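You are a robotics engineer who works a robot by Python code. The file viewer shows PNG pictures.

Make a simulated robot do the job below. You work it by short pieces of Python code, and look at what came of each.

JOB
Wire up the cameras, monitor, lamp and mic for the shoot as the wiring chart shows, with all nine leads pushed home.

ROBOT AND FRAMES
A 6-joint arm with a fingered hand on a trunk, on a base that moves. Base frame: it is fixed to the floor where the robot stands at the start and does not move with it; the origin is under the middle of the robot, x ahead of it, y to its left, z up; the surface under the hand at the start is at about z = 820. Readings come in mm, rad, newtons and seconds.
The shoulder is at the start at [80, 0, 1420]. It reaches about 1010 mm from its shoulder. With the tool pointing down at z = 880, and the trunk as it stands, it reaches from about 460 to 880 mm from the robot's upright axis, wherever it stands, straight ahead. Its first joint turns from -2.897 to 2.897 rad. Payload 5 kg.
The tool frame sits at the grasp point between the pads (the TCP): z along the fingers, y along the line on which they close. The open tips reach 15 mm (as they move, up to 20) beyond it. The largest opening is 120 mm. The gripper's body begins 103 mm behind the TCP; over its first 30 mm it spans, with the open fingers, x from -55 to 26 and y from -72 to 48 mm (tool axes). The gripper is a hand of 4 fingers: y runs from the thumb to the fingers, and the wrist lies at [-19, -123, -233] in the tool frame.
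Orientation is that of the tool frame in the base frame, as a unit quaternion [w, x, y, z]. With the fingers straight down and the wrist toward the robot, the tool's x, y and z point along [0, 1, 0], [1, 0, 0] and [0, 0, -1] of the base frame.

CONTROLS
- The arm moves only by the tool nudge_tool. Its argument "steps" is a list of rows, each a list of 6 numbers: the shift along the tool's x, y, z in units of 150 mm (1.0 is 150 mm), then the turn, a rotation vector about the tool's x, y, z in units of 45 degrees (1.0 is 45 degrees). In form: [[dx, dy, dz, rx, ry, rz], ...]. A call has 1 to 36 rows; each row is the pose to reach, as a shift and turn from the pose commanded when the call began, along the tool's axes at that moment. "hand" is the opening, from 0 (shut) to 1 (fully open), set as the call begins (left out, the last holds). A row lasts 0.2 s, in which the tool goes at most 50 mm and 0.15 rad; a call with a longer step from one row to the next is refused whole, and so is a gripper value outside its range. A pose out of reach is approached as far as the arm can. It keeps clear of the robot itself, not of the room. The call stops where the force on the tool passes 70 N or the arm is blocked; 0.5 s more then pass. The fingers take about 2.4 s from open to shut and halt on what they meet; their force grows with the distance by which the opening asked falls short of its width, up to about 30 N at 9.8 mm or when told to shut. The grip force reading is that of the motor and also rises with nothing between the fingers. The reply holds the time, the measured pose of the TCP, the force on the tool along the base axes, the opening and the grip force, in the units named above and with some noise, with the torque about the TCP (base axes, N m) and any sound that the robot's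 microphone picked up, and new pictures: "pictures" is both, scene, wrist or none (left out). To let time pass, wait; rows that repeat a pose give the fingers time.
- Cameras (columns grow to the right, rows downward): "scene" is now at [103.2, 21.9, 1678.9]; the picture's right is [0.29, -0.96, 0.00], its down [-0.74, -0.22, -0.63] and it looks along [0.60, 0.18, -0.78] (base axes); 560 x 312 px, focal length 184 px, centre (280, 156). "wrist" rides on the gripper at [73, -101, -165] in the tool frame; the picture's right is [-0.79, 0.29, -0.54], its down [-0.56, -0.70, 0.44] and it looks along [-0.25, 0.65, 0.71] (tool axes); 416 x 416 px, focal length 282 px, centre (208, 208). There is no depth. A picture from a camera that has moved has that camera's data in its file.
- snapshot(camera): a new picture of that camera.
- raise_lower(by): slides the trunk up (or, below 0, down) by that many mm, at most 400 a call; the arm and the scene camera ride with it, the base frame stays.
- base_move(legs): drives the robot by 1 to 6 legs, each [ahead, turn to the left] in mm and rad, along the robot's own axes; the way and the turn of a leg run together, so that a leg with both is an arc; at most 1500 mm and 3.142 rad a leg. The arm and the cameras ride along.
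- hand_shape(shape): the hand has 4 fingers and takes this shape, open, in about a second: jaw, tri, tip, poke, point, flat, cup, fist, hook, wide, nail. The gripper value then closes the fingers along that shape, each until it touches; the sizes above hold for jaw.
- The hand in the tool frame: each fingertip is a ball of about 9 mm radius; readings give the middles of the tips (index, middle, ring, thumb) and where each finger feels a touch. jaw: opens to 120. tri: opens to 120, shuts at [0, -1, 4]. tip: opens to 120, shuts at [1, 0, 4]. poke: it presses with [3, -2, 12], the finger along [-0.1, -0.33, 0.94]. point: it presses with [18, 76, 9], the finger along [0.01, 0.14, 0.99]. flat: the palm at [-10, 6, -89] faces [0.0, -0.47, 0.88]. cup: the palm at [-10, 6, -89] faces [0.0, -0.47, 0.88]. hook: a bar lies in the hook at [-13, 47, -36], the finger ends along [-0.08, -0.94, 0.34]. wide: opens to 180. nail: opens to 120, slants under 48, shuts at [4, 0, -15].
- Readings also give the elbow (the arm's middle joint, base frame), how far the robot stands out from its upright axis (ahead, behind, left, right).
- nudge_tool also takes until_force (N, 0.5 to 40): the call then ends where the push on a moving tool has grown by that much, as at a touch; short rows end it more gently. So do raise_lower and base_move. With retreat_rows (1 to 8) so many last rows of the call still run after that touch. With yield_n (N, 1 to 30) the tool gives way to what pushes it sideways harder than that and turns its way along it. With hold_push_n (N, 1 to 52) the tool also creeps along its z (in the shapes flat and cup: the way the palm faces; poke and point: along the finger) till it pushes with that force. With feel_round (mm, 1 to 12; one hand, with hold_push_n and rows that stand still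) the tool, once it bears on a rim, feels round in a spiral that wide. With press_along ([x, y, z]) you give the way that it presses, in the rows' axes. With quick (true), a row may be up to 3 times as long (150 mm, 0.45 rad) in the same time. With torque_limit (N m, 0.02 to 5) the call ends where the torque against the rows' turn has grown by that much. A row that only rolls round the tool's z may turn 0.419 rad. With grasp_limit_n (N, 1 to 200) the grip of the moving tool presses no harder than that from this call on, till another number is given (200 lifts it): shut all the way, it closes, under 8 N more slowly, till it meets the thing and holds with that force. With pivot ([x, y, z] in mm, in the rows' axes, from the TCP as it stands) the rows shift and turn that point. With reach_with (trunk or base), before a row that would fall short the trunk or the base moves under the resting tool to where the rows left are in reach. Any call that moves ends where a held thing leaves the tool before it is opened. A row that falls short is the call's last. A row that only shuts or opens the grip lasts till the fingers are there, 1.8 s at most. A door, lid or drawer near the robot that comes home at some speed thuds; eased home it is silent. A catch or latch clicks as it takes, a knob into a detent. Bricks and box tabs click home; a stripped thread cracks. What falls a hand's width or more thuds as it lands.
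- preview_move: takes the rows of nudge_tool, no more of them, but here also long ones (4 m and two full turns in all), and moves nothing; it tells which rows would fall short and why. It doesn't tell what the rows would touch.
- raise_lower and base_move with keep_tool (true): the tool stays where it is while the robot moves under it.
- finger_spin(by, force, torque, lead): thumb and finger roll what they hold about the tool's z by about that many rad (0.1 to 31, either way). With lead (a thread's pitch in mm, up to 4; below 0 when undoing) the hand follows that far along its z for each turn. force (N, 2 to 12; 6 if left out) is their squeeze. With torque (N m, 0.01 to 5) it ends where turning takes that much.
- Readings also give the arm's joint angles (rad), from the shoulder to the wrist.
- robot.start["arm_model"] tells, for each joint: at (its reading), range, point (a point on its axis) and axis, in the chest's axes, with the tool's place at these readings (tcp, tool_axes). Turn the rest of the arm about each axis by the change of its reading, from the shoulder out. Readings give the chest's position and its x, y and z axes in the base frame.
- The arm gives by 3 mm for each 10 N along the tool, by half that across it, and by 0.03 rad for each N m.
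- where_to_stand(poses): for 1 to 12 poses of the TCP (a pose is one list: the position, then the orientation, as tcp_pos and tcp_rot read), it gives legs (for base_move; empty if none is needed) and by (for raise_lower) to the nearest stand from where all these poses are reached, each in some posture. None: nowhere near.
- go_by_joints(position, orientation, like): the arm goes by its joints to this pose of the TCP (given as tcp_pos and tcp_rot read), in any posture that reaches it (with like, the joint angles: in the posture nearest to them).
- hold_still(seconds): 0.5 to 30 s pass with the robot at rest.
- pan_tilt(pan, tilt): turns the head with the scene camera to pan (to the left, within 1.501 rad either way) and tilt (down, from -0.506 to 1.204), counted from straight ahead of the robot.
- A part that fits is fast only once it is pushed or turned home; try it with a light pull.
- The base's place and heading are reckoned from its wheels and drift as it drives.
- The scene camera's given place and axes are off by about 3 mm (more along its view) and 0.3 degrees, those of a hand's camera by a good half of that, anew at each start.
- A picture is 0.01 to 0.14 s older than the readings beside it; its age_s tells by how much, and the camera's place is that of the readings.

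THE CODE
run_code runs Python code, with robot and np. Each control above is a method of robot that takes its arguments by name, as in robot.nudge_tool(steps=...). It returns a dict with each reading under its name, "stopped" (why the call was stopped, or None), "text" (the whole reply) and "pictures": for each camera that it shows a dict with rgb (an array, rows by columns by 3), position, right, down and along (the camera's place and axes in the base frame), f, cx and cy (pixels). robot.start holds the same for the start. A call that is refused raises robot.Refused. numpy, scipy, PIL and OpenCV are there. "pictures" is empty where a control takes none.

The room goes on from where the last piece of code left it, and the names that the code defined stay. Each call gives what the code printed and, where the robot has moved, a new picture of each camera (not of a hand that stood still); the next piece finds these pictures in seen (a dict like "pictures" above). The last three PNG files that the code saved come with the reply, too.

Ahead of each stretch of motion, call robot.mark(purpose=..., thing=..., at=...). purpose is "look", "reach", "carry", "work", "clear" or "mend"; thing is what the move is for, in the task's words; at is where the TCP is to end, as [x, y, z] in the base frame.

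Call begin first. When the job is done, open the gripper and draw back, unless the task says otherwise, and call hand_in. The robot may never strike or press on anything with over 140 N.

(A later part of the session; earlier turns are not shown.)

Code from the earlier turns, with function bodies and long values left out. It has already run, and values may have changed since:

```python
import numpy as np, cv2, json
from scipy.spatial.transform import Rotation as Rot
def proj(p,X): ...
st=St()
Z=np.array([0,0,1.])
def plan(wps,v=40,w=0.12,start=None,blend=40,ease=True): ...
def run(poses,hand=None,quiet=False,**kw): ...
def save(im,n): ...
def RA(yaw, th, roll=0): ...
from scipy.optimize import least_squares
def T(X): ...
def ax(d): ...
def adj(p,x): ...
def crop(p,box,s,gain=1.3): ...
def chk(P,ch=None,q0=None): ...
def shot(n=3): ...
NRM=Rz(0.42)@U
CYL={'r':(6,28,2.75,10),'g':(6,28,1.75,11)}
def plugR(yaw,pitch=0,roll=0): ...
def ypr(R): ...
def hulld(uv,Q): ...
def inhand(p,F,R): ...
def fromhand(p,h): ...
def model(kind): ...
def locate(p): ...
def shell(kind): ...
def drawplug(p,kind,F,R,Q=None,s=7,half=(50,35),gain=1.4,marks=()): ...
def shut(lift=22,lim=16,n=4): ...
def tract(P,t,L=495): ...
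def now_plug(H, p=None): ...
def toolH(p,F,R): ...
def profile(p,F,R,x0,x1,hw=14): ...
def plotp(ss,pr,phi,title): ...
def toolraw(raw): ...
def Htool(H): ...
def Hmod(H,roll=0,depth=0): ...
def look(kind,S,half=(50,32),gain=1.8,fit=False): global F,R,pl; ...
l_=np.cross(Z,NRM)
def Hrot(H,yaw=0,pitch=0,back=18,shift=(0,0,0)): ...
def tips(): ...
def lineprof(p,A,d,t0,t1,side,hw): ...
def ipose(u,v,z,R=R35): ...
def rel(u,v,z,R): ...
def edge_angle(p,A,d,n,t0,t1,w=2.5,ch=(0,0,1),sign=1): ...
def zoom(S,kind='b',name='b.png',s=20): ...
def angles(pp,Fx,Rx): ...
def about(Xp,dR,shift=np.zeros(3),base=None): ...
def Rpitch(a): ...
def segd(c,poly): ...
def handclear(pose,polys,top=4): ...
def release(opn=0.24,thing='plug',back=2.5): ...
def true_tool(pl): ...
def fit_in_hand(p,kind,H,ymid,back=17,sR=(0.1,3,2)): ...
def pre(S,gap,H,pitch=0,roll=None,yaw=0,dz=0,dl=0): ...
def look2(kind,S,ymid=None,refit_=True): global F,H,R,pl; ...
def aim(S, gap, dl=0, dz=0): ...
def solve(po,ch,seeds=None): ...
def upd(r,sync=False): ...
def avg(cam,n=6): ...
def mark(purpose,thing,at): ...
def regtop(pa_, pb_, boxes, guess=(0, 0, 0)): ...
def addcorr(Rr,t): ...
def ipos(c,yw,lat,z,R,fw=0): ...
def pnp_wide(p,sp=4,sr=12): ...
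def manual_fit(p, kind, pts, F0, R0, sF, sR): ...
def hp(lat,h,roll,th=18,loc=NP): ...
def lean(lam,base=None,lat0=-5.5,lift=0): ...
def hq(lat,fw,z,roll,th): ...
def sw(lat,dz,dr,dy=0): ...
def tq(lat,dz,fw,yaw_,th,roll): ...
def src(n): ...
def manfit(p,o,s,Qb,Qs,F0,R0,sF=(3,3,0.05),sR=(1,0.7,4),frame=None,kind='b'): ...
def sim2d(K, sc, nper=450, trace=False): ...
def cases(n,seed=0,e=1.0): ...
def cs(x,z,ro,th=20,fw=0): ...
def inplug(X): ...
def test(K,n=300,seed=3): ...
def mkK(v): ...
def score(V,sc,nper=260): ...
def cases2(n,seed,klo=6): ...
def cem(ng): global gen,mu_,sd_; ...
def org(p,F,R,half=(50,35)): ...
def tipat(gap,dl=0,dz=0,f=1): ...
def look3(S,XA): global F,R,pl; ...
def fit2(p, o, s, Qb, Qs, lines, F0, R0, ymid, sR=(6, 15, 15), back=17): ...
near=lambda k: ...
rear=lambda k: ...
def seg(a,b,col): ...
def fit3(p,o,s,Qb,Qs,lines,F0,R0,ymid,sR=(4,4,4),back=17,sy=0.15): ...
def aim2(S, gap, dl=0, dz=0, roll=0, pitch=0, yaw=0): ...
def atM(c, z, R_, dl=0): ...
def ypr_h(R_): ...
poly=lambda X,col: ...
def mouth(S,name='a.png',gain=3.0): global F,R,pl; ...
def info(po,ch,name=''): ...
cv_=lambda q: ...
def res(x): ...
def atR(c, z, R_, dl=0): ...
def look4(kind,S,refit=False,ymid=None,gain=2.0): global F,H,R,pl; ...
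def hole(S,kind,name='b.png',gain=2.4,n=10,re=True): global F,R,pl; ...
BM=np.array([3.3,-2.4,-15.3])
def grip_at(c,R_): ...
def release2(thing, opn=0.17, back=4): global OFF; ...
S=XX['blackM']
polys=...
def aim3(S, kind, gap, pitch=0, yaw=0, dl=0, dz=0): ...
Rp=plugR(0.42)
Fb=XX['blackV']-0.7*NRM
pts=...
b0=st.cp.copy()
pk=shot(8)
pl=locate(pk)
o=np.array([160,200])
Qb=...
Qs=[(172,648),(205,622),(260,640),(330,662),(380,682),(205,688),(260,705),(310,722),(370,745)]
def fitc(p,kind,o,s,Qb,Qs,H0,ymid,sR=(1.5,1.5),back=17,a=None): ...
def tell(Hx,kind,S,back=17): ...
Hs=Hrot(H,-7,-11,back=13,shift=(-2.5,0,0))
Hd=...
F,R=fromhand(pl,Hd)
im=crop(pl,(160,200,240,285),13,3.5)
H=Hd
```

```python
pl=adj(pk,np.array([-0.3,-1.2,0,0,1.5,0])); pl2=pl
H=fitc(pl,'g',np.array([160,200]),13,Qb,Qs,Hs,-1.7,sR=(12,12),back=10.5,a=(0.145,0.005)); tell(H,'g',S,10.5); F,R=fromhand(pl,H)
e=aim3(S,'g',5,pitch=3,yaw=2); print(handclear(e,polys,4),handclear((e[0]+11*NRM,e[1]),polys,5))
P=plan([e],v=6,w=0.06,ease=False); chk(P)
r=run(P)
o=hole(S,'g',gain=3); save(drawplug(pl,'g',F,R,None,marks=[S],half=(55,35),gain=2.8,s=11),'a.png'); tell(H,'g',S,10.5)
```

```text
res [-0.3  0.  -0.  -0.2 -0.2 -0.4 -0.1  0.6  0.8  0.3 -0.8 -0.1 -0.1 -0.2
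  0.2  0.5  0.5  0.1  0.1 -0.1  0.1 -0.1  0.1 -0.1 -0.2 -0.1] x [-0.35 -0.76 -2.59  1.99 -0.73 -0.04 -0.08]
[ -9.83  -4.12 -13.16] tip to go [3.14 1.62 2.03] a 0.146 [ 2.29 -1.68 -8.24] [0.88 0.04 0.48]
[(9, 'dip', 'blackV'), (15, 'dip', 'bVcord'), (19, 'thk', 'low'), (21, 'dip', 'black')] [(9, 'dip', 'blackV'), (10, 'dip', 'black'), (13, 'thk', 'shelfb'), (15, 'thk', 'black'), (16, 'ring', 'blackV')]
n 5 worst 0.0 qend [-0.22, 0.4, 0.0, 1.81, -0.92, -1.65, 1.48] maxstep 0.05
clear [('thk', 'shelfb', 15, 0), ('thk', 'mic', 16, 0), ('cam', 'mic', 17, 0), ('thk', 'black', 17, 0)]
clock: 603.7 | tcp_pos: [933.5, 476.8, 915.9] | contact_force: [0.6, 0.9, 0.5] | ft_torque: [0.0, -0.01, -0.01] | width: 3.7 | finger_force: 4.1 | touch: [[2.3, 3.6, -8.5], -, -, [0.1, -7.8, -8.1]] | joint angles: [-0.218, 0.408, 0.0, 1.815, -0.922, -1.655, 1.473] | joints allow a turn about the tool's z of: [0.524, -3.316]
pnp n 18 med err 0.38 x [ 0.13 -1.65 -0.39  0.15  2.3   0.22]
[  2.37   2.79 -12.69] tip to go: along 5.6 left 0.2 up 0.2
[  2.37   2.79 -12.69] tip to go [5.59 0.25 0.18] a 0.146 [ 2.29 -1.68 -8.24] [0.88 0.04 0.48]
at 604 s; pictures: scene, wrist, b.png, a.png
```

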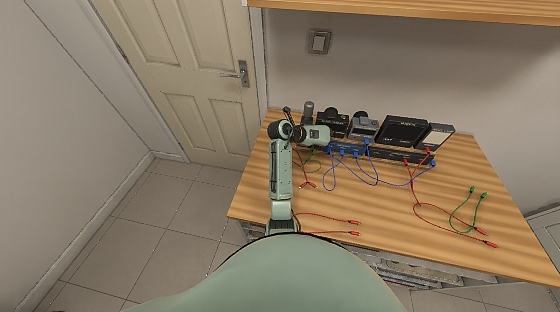

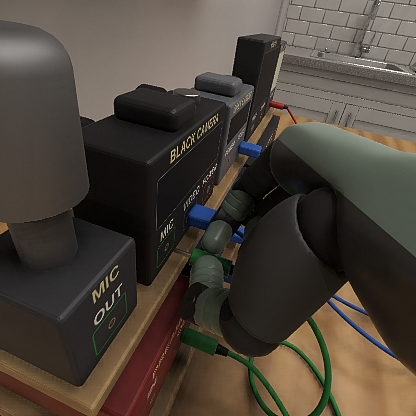

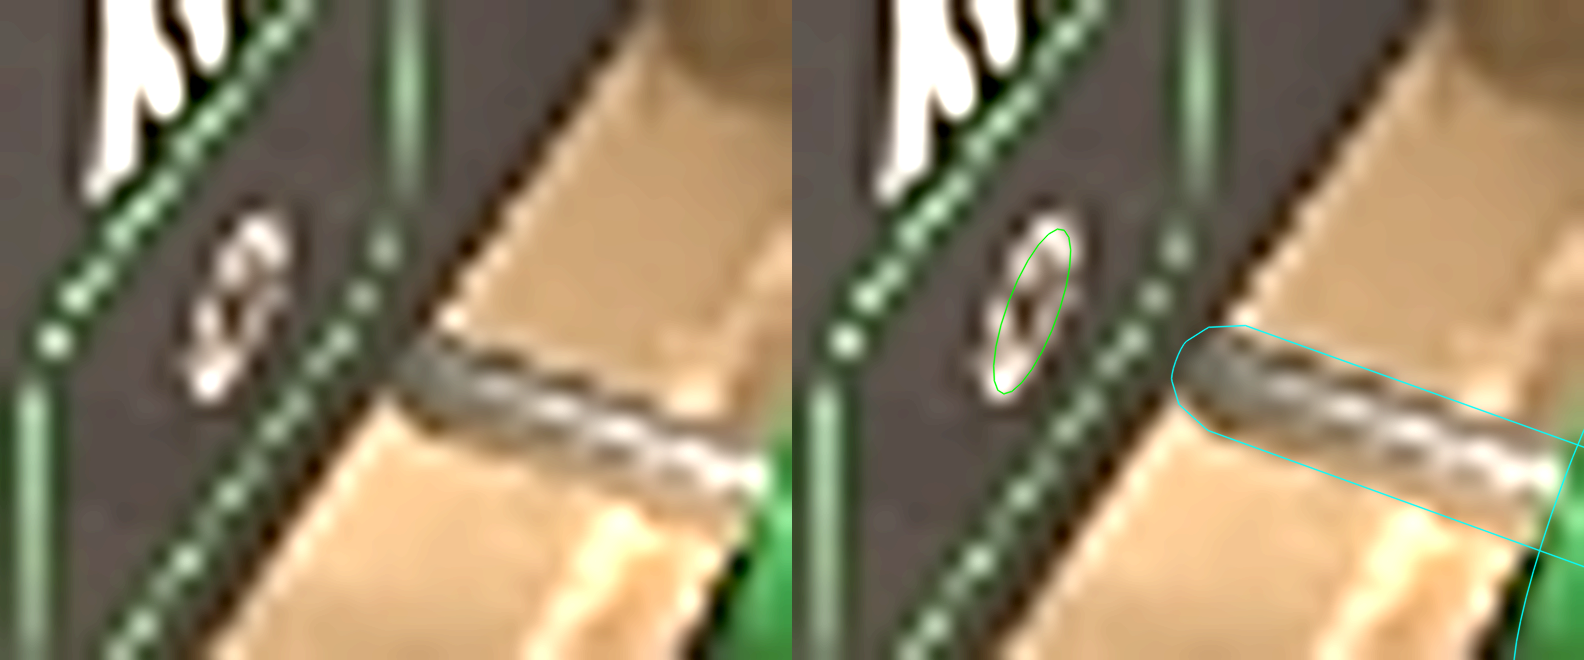

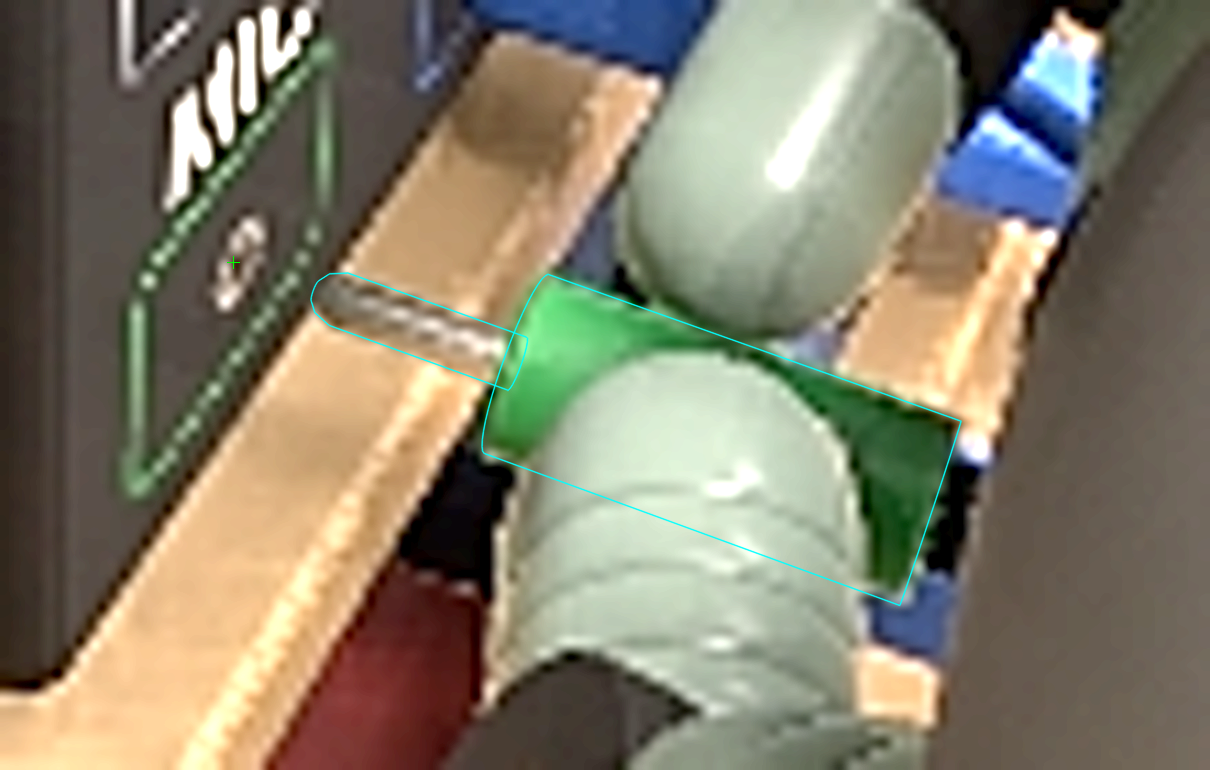

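```python
b0=st.cp+0.05*l_+0.4*Z
r=run([(b0+d*NRM,st.cR) for d in (2,4,5.4,6.6,7.8)],until_force=2.5)
o=hole(S,'g',gain=3); save(drawplug(pl,'g',F,R,None,marks=[S],half=(55,35),gain=2.8,s=11),'a.png')
```

```text
clock: 605.0 | tcp_pos: [940.1, 476.8, 916.0] | contact_force: [-0.8, 0.0, -0.7] | ft_torque: [0.03, -0.03, -0.01] | width: 3.7 | finger_force: 4.6 | touch: [[2.1, 2.8, -9.2], -, -, [0.5, -8.2, -7.2]] | joint angles: [-0.216, 0.422, 0.0, 1.789, -0.922, -1.649, 1.482] | joints allow a turn about the tool's z of: [0.524, -3.316]
pnp n 14 med err 0.34 x [-0.26 -1.88 -0.05 -1.53  1.36 -1.59]
[  2.19   2.87 -12.87] tip to go: along -1.3 left 0.1 up 0.8
at 605 s; pictures: scene, wrist, b.png, a.png
```

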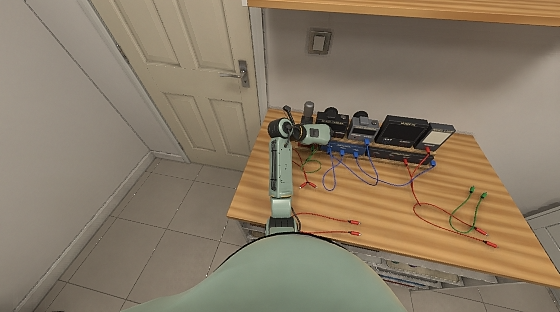

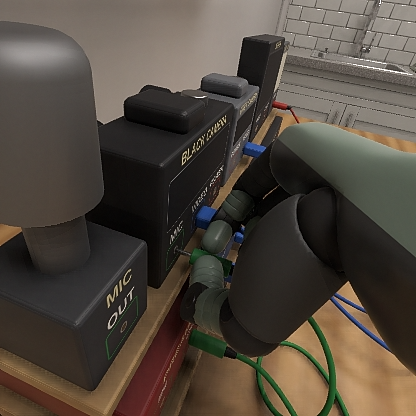

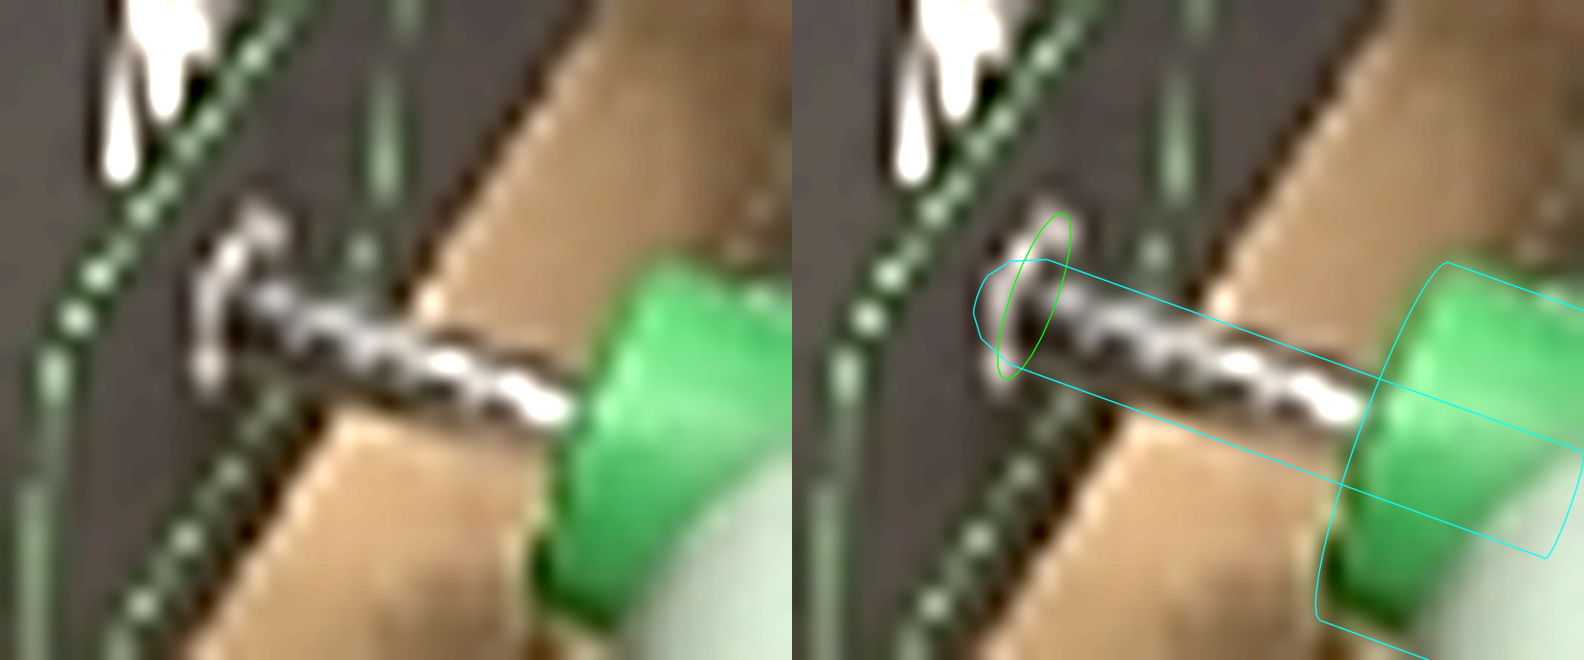

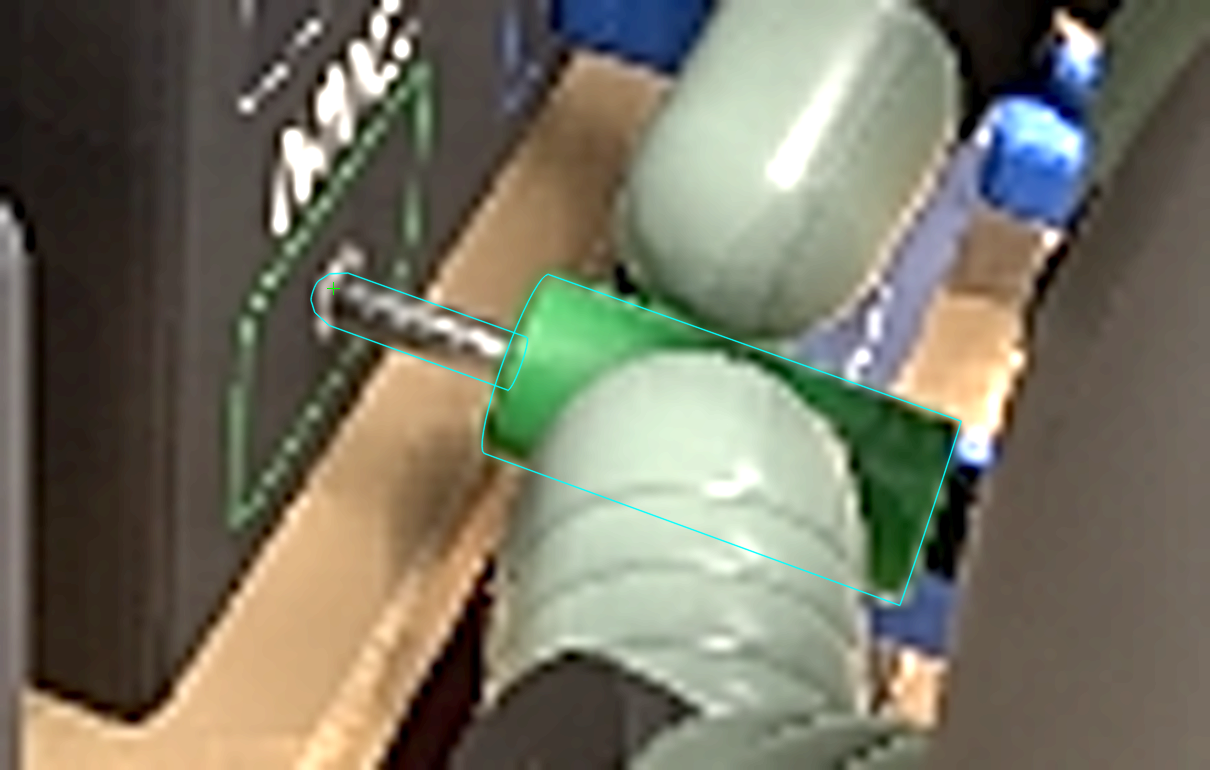

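```python
b0=st.cp.copy()
r=run([(b0+d*NRM+z*Z+y*l_,st.cR) for d,z,y in ((1.2,0.8,0.2),(2.5,1.4,0.4),(4,1.8,0.6),(5.5,1.9,0.7),(7,1.9,0.7))],until_force=2.8)
o=hole(S,'g',gain=3); save(drawplug(pl,'g',F,R,None,marks=[S],half=(55,35),gain=2.8,s=11),'a.png')
```

```text
clock: 606.5 | tcp_pos: [946.5, 476.4, 918.5] | contact_force: [-2.0, 0.2, 0.0] | ft_torque: [-0.02, 0.01, -0.01] | width: 3.8 | finger_force: 3.9 | touch: [[1.2, 3.4, -7.0], -, -, [0.2, -7.6, -8.7]] | joint angles: [-0.215, 0.44, 0.0, 1.77, -0.92, -1.646, 1.484] | joints allow a turn about the tool's z of: [0.524, -3.316]
pnp n 10 med err 0.73 x [ 0.29 -0.68 -0.1  -0.49 -0.37 -3.15]
[  2.16   2.96 -12.83] tip to go: along -8.1 left -0.7 up -2.2
at 606 s; pictures: scene, wrist, b.png, a.png
```

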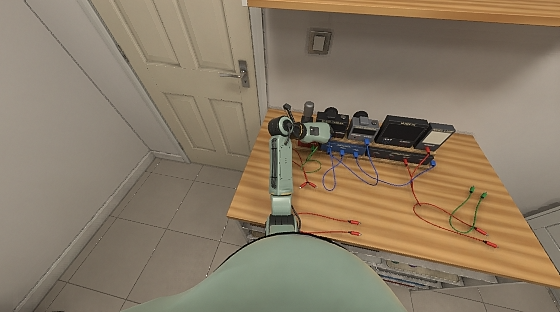

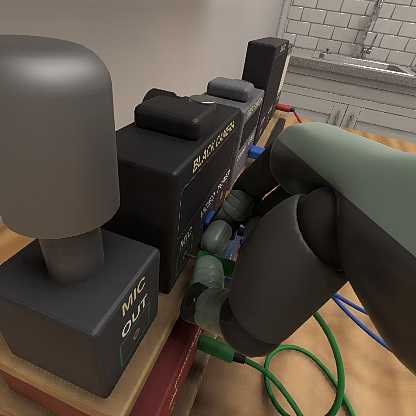

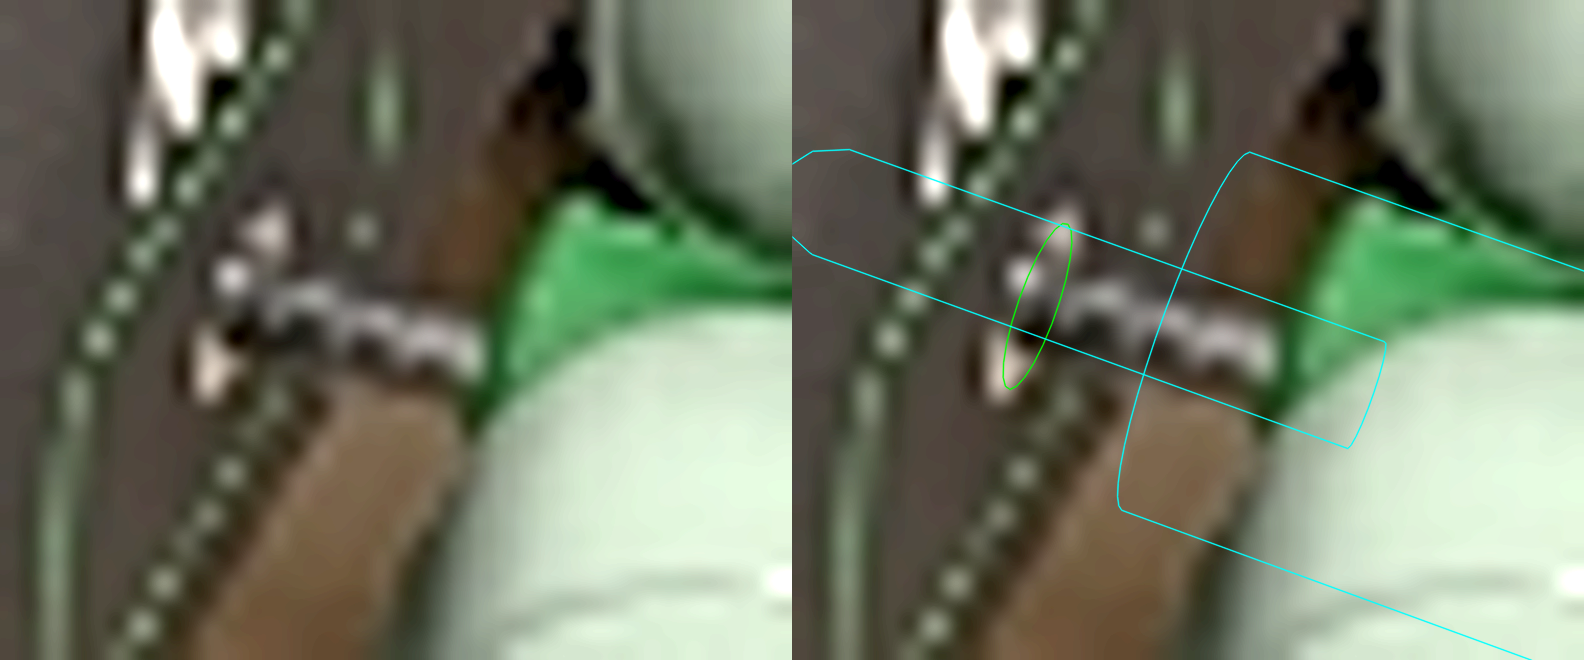

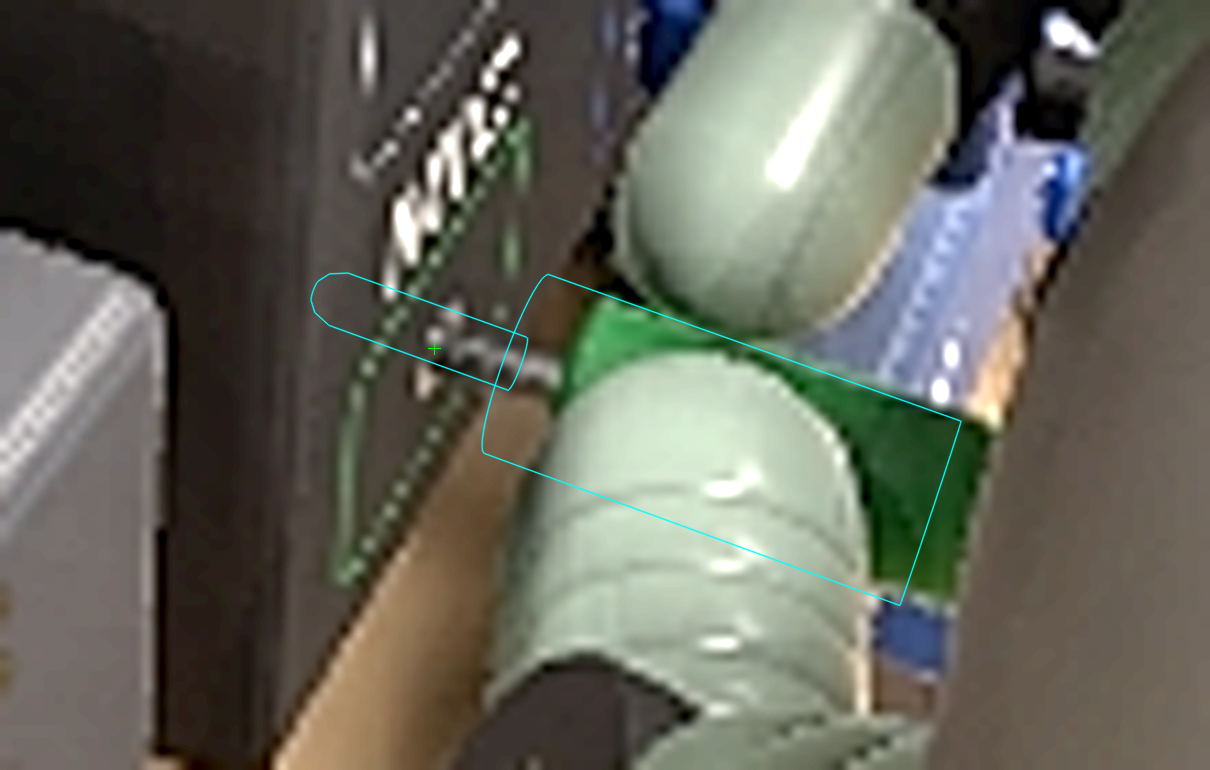

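```python
pl=locate(shot(6))
save(crop(pl,(0,0,416,416),2,1.6),'a.png')
sc=avg('scene',6)
save(crop(sc,(0,0,560,312),3,1.3),'b.png')
print(T(st.p),T(st.cp),st.q, st.r['contact_force'], st.r.get('opening'))
print(st.r['text'])
print(tips())
print(T(S))
```

```text
pnp n 10 med err 0.74 x [ 0.3  -0.65 -0.09 -0.54 -0.37 -3.26]
[895.47 577.27 918.5 ] [896.42 576.71 918.14] [-0.21  0.44  0.    1.77 -0.92 -1.65  1.48] [-2.0, 0.2, 0.0] None
clock: 606.5
tcp_pos: [946.5, 476.4, 918.5]
tcp_rot: [0.115, 0.958, 0.013, 0.262]
contact_force: [-2.0, 0.2, 0.0]
ft_torque: [-0.02, 0.01, -0.01]
width: 3.8
finger_force: 3.9
shape: nail
fingertips: [[5.9, 9.1, -14.1], [-11.1, -4.0, -66.3], [-32.9, -5.9, -75.3], [4.1, -14.8, -16.5]]
touch: [[1.2, 3.4, -7.0], -, -, [0.2, -7.6, -8.7]]
joint angles: [-0.215, 0.44, 0.0, 1.77, -0.92, -1.646, 1.484]
elbow: [521.8, 613.1, 900.6]
joints allow a turn about the tool's z of: [0.524, -3.316]
trunk travel left (down, up): [-535.0, 305.0]
robot x, y, heading: [238.0, 601.9, -0.11]
stands out: [731.0, 296.0, 338.0, 338.0]
chest position: [234.6, 599.8, 1256.4]
chest axes: [[0.9941, -0.1086, 0.0001], [0.1086, 0.9941, 0.0], [-0.0001, 0.0, 1.0]]
head pan, tilt: [0.201, 0.901]
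[[893.7, 571.7, 935.3], [850.9, 589.6, 967.5], [827.6, 588.9, 963.7], [889.2, 595.0, 931.0]]
[906.98 579.6  924.25]
at 606 s; pictures: a.png, b.png
```

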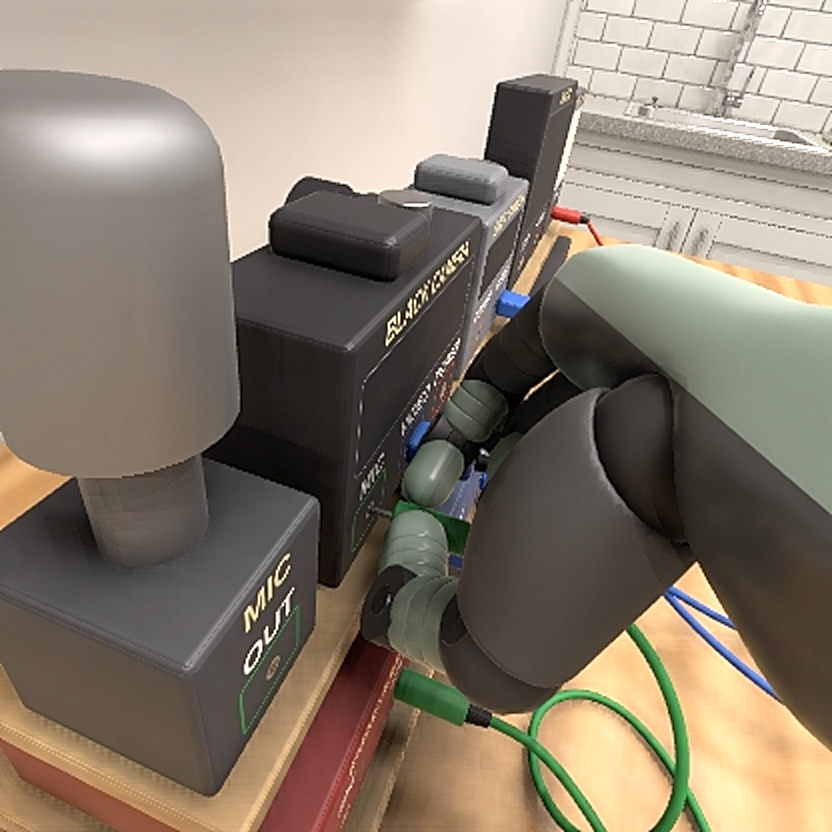

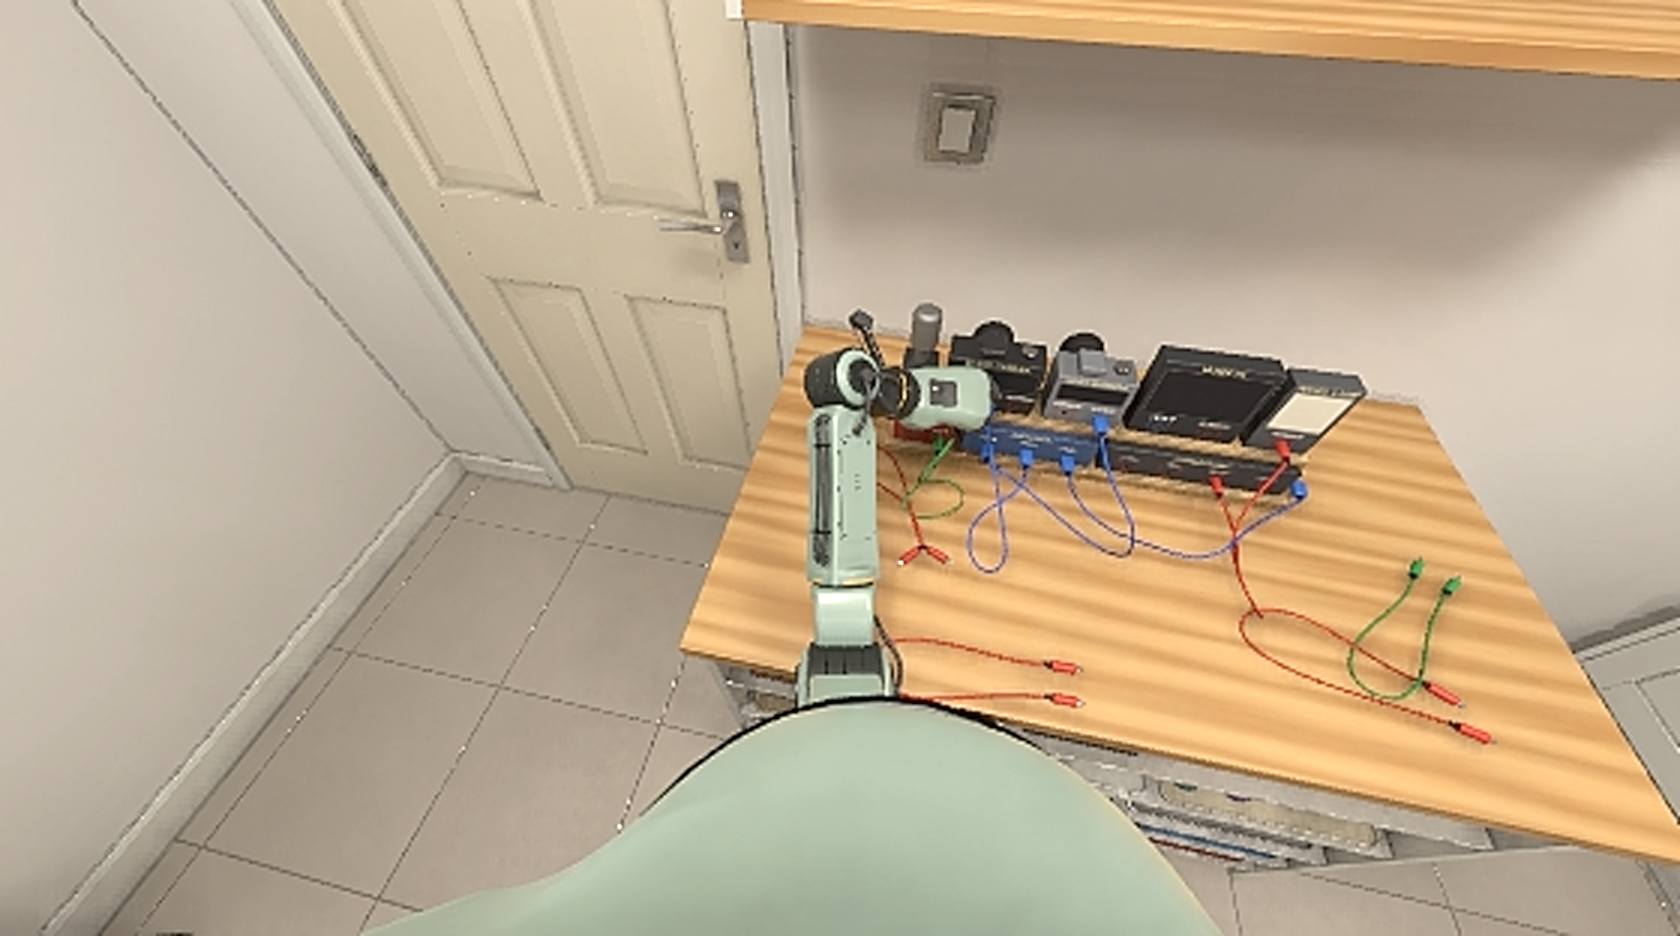

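```python
import linecache,re
ks=sorted([k for k in linecache.cache if re.match(r'code\d+$',k)],key=lambda k:int(k[4:]))
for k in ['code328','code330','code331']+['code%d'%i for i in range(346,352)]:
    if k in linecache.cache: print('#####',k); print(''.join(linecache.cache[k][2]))
o=hole(S,'g',n=8)
save(crop(pl,(160,210,260,310),10,2.2),'a.png')
```

```text
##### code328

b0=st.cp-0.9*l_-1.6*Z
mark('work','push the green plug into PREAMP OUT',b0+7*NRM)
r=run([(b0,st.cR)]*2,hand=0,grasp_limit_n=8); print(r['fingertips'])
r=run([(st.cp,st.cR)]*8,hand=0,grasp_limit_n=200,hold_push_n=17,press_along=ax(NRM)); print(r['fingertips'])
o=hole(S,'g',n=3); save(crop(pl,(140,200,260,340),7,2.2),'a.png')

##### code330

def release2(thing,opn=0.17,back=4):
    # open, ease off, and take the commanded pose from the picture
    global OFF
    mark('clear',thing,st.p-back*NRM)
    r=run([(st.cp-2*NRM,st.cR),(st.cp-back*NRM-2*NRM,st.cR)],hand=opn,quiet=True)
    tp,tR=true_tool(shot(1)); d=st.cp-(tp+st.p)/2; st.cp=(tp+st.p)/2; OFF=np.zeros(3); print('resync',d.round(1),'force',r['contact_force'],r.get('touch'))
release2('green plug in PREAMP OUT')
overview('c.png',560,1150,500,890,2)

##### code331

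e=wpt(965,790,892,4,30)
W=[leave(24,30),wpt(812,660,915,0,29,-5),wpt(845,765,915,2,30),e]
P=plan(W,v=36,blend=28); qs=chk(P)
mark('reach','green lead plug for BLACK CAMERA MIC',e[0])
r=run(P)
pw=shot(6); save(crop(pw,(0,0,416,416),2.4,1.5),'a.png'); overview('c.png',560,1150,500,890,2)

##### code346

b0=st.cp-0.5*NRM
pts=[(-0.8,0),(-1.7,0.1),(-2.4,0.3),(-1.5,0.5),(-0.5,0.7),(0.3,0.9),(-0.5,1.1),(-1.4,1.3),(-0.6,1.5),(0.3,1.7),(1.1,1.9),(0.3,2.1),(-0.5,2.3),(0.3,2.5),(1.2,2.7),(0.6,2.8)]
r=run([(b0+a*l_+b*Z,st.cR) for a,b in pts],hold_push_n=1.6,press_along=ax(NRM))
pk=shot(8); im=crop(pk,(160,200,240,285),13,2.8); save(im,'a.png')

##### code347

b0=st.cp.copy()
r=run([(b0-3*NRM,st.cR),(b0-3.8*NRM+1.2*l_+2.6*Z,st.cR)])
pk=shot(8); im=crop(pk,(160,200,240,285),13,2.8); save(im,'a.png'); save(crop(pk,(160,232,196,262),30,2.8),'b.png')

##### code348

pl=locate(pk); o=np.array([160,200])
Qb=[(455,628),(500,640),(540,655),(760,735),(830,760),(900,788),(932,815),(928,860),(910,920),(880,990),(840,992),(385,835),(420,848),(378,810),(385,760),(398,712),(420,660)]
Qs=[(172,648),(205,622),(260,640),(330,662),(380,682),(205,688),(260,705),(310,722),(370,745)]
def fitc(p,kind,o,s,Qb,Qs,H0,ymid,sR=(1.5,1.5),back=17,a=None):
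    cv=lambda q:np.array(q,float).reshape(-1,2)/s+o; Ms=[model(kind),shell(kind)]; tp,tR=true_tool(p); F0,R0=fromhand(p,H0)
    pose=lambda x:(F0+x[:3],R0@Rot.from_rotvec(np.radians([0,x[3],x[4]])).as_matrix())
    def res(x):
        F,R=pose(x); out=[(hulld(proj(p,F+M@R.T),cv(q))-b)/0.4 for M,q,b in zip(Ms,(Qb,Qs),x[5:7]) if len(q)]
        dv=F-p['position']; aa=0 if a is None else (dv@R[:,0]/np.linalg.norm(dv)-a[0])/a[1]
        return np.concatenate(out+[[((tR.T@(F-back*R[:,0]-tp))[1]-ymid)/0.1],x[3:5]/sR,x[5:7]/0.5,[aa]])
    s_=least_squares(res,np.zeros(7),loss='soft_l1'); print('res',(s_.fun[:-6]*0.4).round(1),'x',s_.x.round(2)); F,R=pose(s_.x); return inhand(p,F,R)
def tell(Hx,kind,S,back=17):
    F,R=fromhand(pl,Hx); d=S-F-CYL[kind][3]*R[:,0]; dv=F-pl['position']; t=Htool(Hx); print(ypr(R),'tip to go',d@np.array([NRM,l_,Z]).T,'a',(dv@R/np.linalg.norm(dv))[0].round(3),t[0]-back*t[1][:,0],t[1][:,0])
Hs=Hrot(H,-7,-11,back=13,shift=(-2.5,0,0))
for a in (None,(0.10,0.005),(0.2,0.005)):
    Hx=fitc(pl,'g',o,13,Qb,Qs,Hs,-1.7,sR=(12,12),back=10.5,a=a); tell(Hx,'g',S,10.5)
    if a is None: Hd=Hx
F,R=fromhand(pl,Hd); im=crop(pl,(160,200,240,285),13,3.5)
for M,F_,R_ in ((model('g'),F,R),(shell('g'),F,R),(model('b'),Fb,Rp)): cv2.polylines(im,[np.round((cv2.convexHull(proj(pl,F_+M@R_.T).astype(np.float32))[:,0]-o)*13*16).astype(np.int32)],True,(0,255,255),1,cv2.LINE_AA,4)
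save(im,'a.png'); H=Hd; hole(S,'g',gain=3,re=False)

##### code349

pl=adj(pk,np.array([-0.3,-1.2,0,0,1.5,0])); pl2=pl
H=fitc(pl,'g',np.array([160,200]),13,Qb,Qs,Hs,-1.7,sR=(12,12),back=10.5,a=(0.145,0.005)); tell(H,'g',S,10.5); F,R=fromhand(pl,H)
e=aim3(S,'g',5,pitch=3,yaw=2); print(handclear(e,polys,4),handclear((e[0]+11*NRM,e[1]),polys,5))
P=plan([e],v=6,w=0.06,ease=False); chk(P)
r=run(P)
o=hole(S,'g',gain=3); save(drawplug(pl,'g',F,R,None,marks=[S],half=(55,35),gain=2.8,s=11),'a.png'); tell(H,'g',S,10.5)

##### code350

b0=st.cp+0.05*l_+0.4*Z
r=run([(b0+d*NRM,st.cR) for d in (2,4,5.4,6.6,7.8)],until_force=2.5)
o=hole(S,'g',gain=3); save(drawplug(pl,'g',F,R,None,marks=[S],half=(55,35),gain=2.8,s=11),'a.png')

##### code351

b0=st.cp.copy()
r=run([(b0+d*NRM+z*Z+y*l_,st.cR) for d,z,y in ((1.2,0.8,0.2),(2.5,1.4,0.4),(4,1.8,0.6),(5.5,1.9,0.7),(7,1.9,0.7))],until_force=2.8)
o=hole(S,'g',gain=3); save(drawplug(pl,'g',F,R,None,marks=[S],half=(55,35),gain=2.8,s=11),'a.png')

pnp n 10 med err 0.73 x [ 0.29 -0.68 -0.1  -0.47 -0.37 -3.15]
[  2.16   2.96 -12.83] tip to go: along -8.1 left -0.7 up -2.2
at 606 s; pictures: b.png, a.png
```

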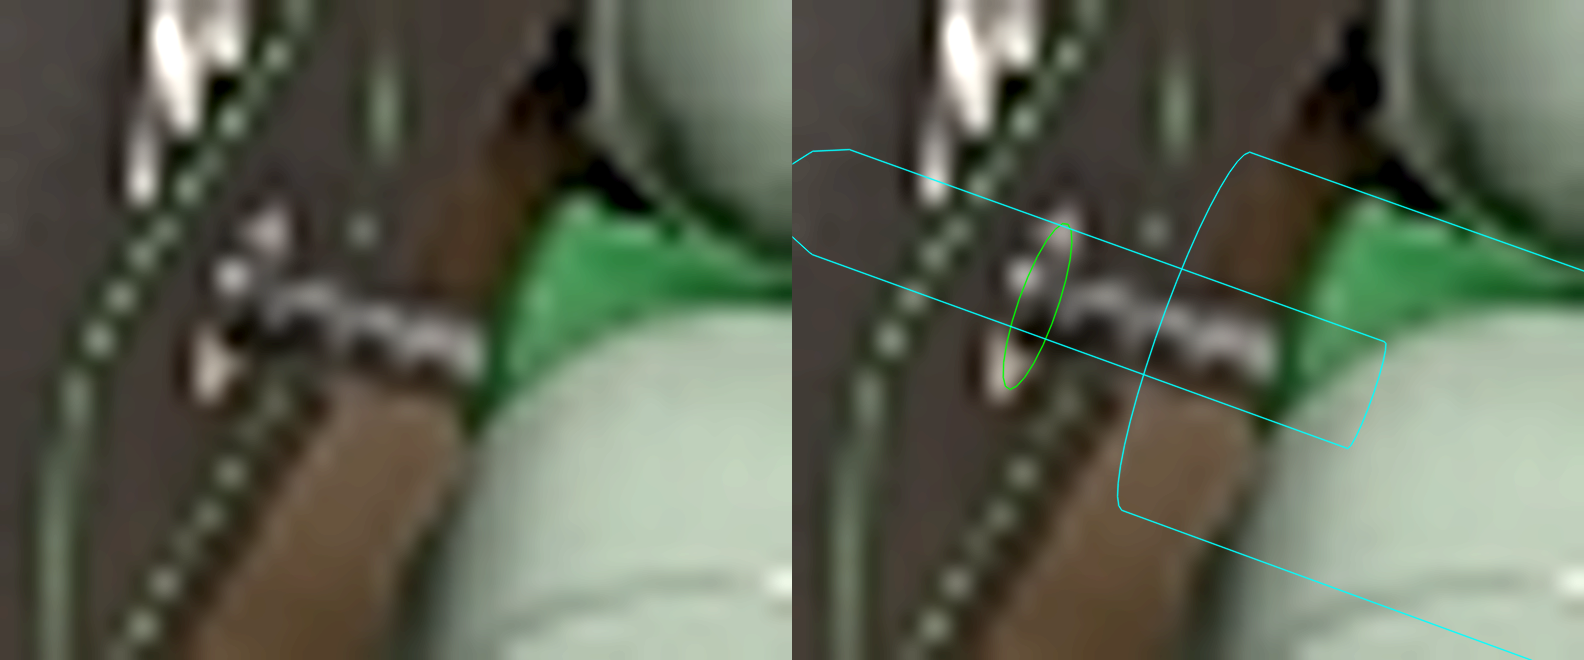

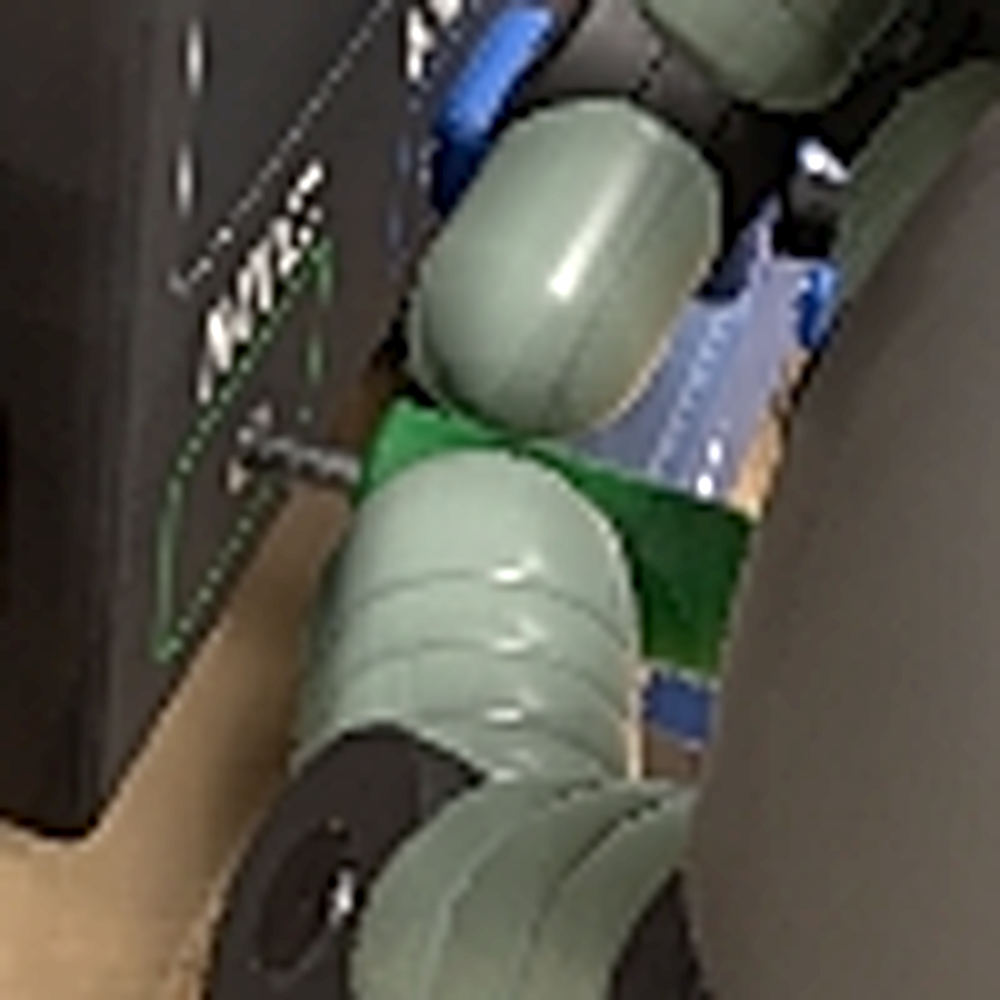

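```python
tp,tR=true_tool(pl); OFF=st.cp-tp; print(OFF)
print('now BM rel S',(tp+tR@BM-S)@np.array([NRM,l_,Z]).T, handclear((tp,tR),polys))
for yaw in (2,-2):
  for roll in (-13,-16,-19):
    Rh=RA(yaw,30,roll); e=grip_at(S-28*NRM,Rh); e2=grip_at(S-19*NRM,Rh)
    print(yaw,roll,handclear((e[0]-OFF,Rh),polys,3),handclear((e2[0]-OFF,Rh),polys,4))
print(Rot.from_matrix(RA(2,30,-13).T@st.cR).as_rotvec()*57.3, Rot.from_matrix(tR.T@st.cR).as_rotvec()*57.3)
```

```text
[3.12 0.32 0.57]
now BM rel S [-19.02   1.98   7.21] [(9, 'dip', 'black'), (10, 'dip', 'blackV'), (14, 'thk', 'black'), (14, 'thk', 'shelfb')]
2 -13 [(3, 'dip', 'blackV'), (9, 'dip', 'bVcord'), (13, 'thk', 'low')] [(3, 'dip', 'blackV'), (8, 'thk', 'shelfb'), (10, 'dip', 'black'), (11, 'thk', 'low')]
2 -16 [(5, 'dip', 'blackV'), (11, 'dip', 'bVcord'), (11, 'thk', 'low')] [(5, 'dip', 'blackV'), (7, 'thk', 'shelfb'), (8, 'thk', 'low'), (10, 'dip', 'black')]
2 -19 [(7, 'dip', 'blackV'), (9, 'thk', 'low'), (14, 'dip', 'bVcord')] [(6, 'thk', 'low'), (6, 'thk', 'shelfb'), (7, 'dip', 'blackV'), (10, 'dip', 'black')]
-2 -13 [(3, 'dip', 'blackV'), (9, 'dip', 'bVcord'), (12, 'thk', 'low')] [(3, 'dip', 'blackV'), (5, 'thk', 'shelfb'), (9, 'thk', 'black'), (11, 'thk', 'low')]
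-2 -16 [(5, 'dip', 'blackV'), (9, 'thk', 'low'), (11, 'dip', 'bVcord')] [(4, 'thk', 'shelfb'), (5, 'dip', 'blackV'), (8, 'thk', 'low'), (9, 'thk', 'black')]
-2 -19 [(7, 'dip', 'blackV'), (7, 'thk', 'low'), (11, 'thk', 'shelfb')] [(3, 'thk', 'shelfb'), (6, 'thk', 'low'), (7, 'dip', 'blackV'), (9, 'thk', 'black')]
[ 0.79  1.7  -2.  ] [-0.07  0.39 -0.14]
at 606 s; pictures: none, as the robot has not moved
```

```python
Rh=RA(2,30,-16)
mark('mend','green plug in BLACK CAMERA MIC',grip_at(S-28*NRM,Rh)[0])
r=run([(st.cp-0.5*NRM,st.cR),(st.cp-3*NRM,st.cR)],hand=0.14,quiet=True); print(r['contact_force'],r.get('touch'),r['width'])
pl=locate(shot(5)); tp,tR=true_tool(pl); print(st.cp-tp,(tp+tR@BM-S)@np.array([NRM,l_,Z]).T)
F=S-9*NRM; R=plugR(0.42); save(drawplug(pl,'g',F,R,None,marks=[S],half=(55,40),gain=2.2,s=9),'a.png')
```

```text
[0.1, 0.3, 0.7] None 17.4
pnp n 9 med err 0.59 x [-0.27 -1.3  -0.63 -1.83  3.44 -0.24]
[1.77 1.77 0.2 ] [-20.48   0.67   7.59]
at 608 s; pictures: scene, wrist, a.png
```

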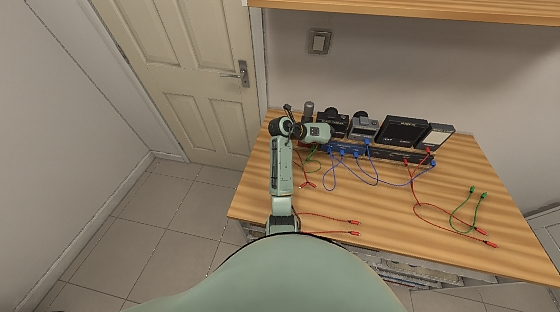

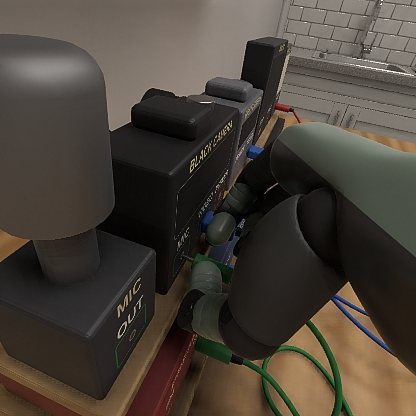

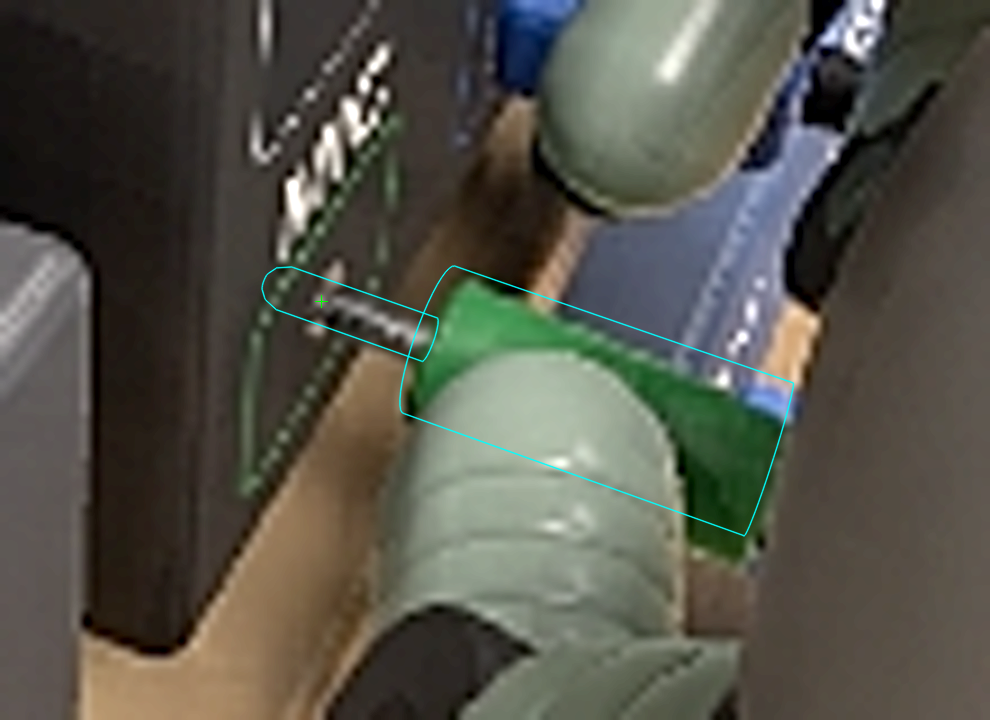

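```python
OFF=np.array([2.3,1.0,0.3])
e=grip_at(S-28.5*NRM-1.2*Z,Rh); P=plan([e],v=6,w=0.05,ease=False); chk(P+[grip_at(S-18*NRM,Rh)])
r=run(P,until_force=3); print(r.get('touch'))
pl=locate(shot(5)); tp,tR=true_tool(pl); print(st.cp-tp,(tp+tR@BM-S)@np.array([NRM,l_,Z]).T)
F=S-10*NRM-0.7*Z; R=plugR(0.42,4); save(drawplug(pl,'g',F,R,None,marks=[S],half=(55,40),gain=2.2,s=9),'a.png'); print(r['fingertips'])
```

```text
n 3 worst 0.0 qend [-0.23, 0.45, 0.0, 1.71, -0.99, -1.65, 1.52] maxstep 0.04
clear [('thk', 'shelfb', 4, 2), ('dip', 'black', 7, 2), ('thk', 'low', 9, 2), ('thk', 'black', 9, 2)]
clock: 609.1 | tcp_pos: [936.9, 475.3, 910.8] | contact_force: [0.2, 2.0, 1.9] | ft_torque: [-0.09, 0.02, -0.01] | width: 17.4 | finger_force: 0.0 | touch: [[0.7, 31.7, -11.3], -, -, -] | joint angles: [-0.236, 0.429, 0.0, 1.745, -0.99, -1.662, 1.504] | joints allow a turn about the tool's z of: [0.524, -3.316]
[[0.7, 31.7, -11.3], None, None, None]
pnp n 13 med err 0.32 x [-1.22 -1.66 -0.2   0.12  3.03 -1.83]
[ 2.08 -0.12 -0.53] [-28.26   1.12  -0.32]
[[4.1, 17.0, -14.5], [-10.9, -3.9, -55.7], [-32.2, -8.0, -66.2], [3.1, -19.0, -17.1]]
at 609 s; pictures: scene, wrist, a.png
```

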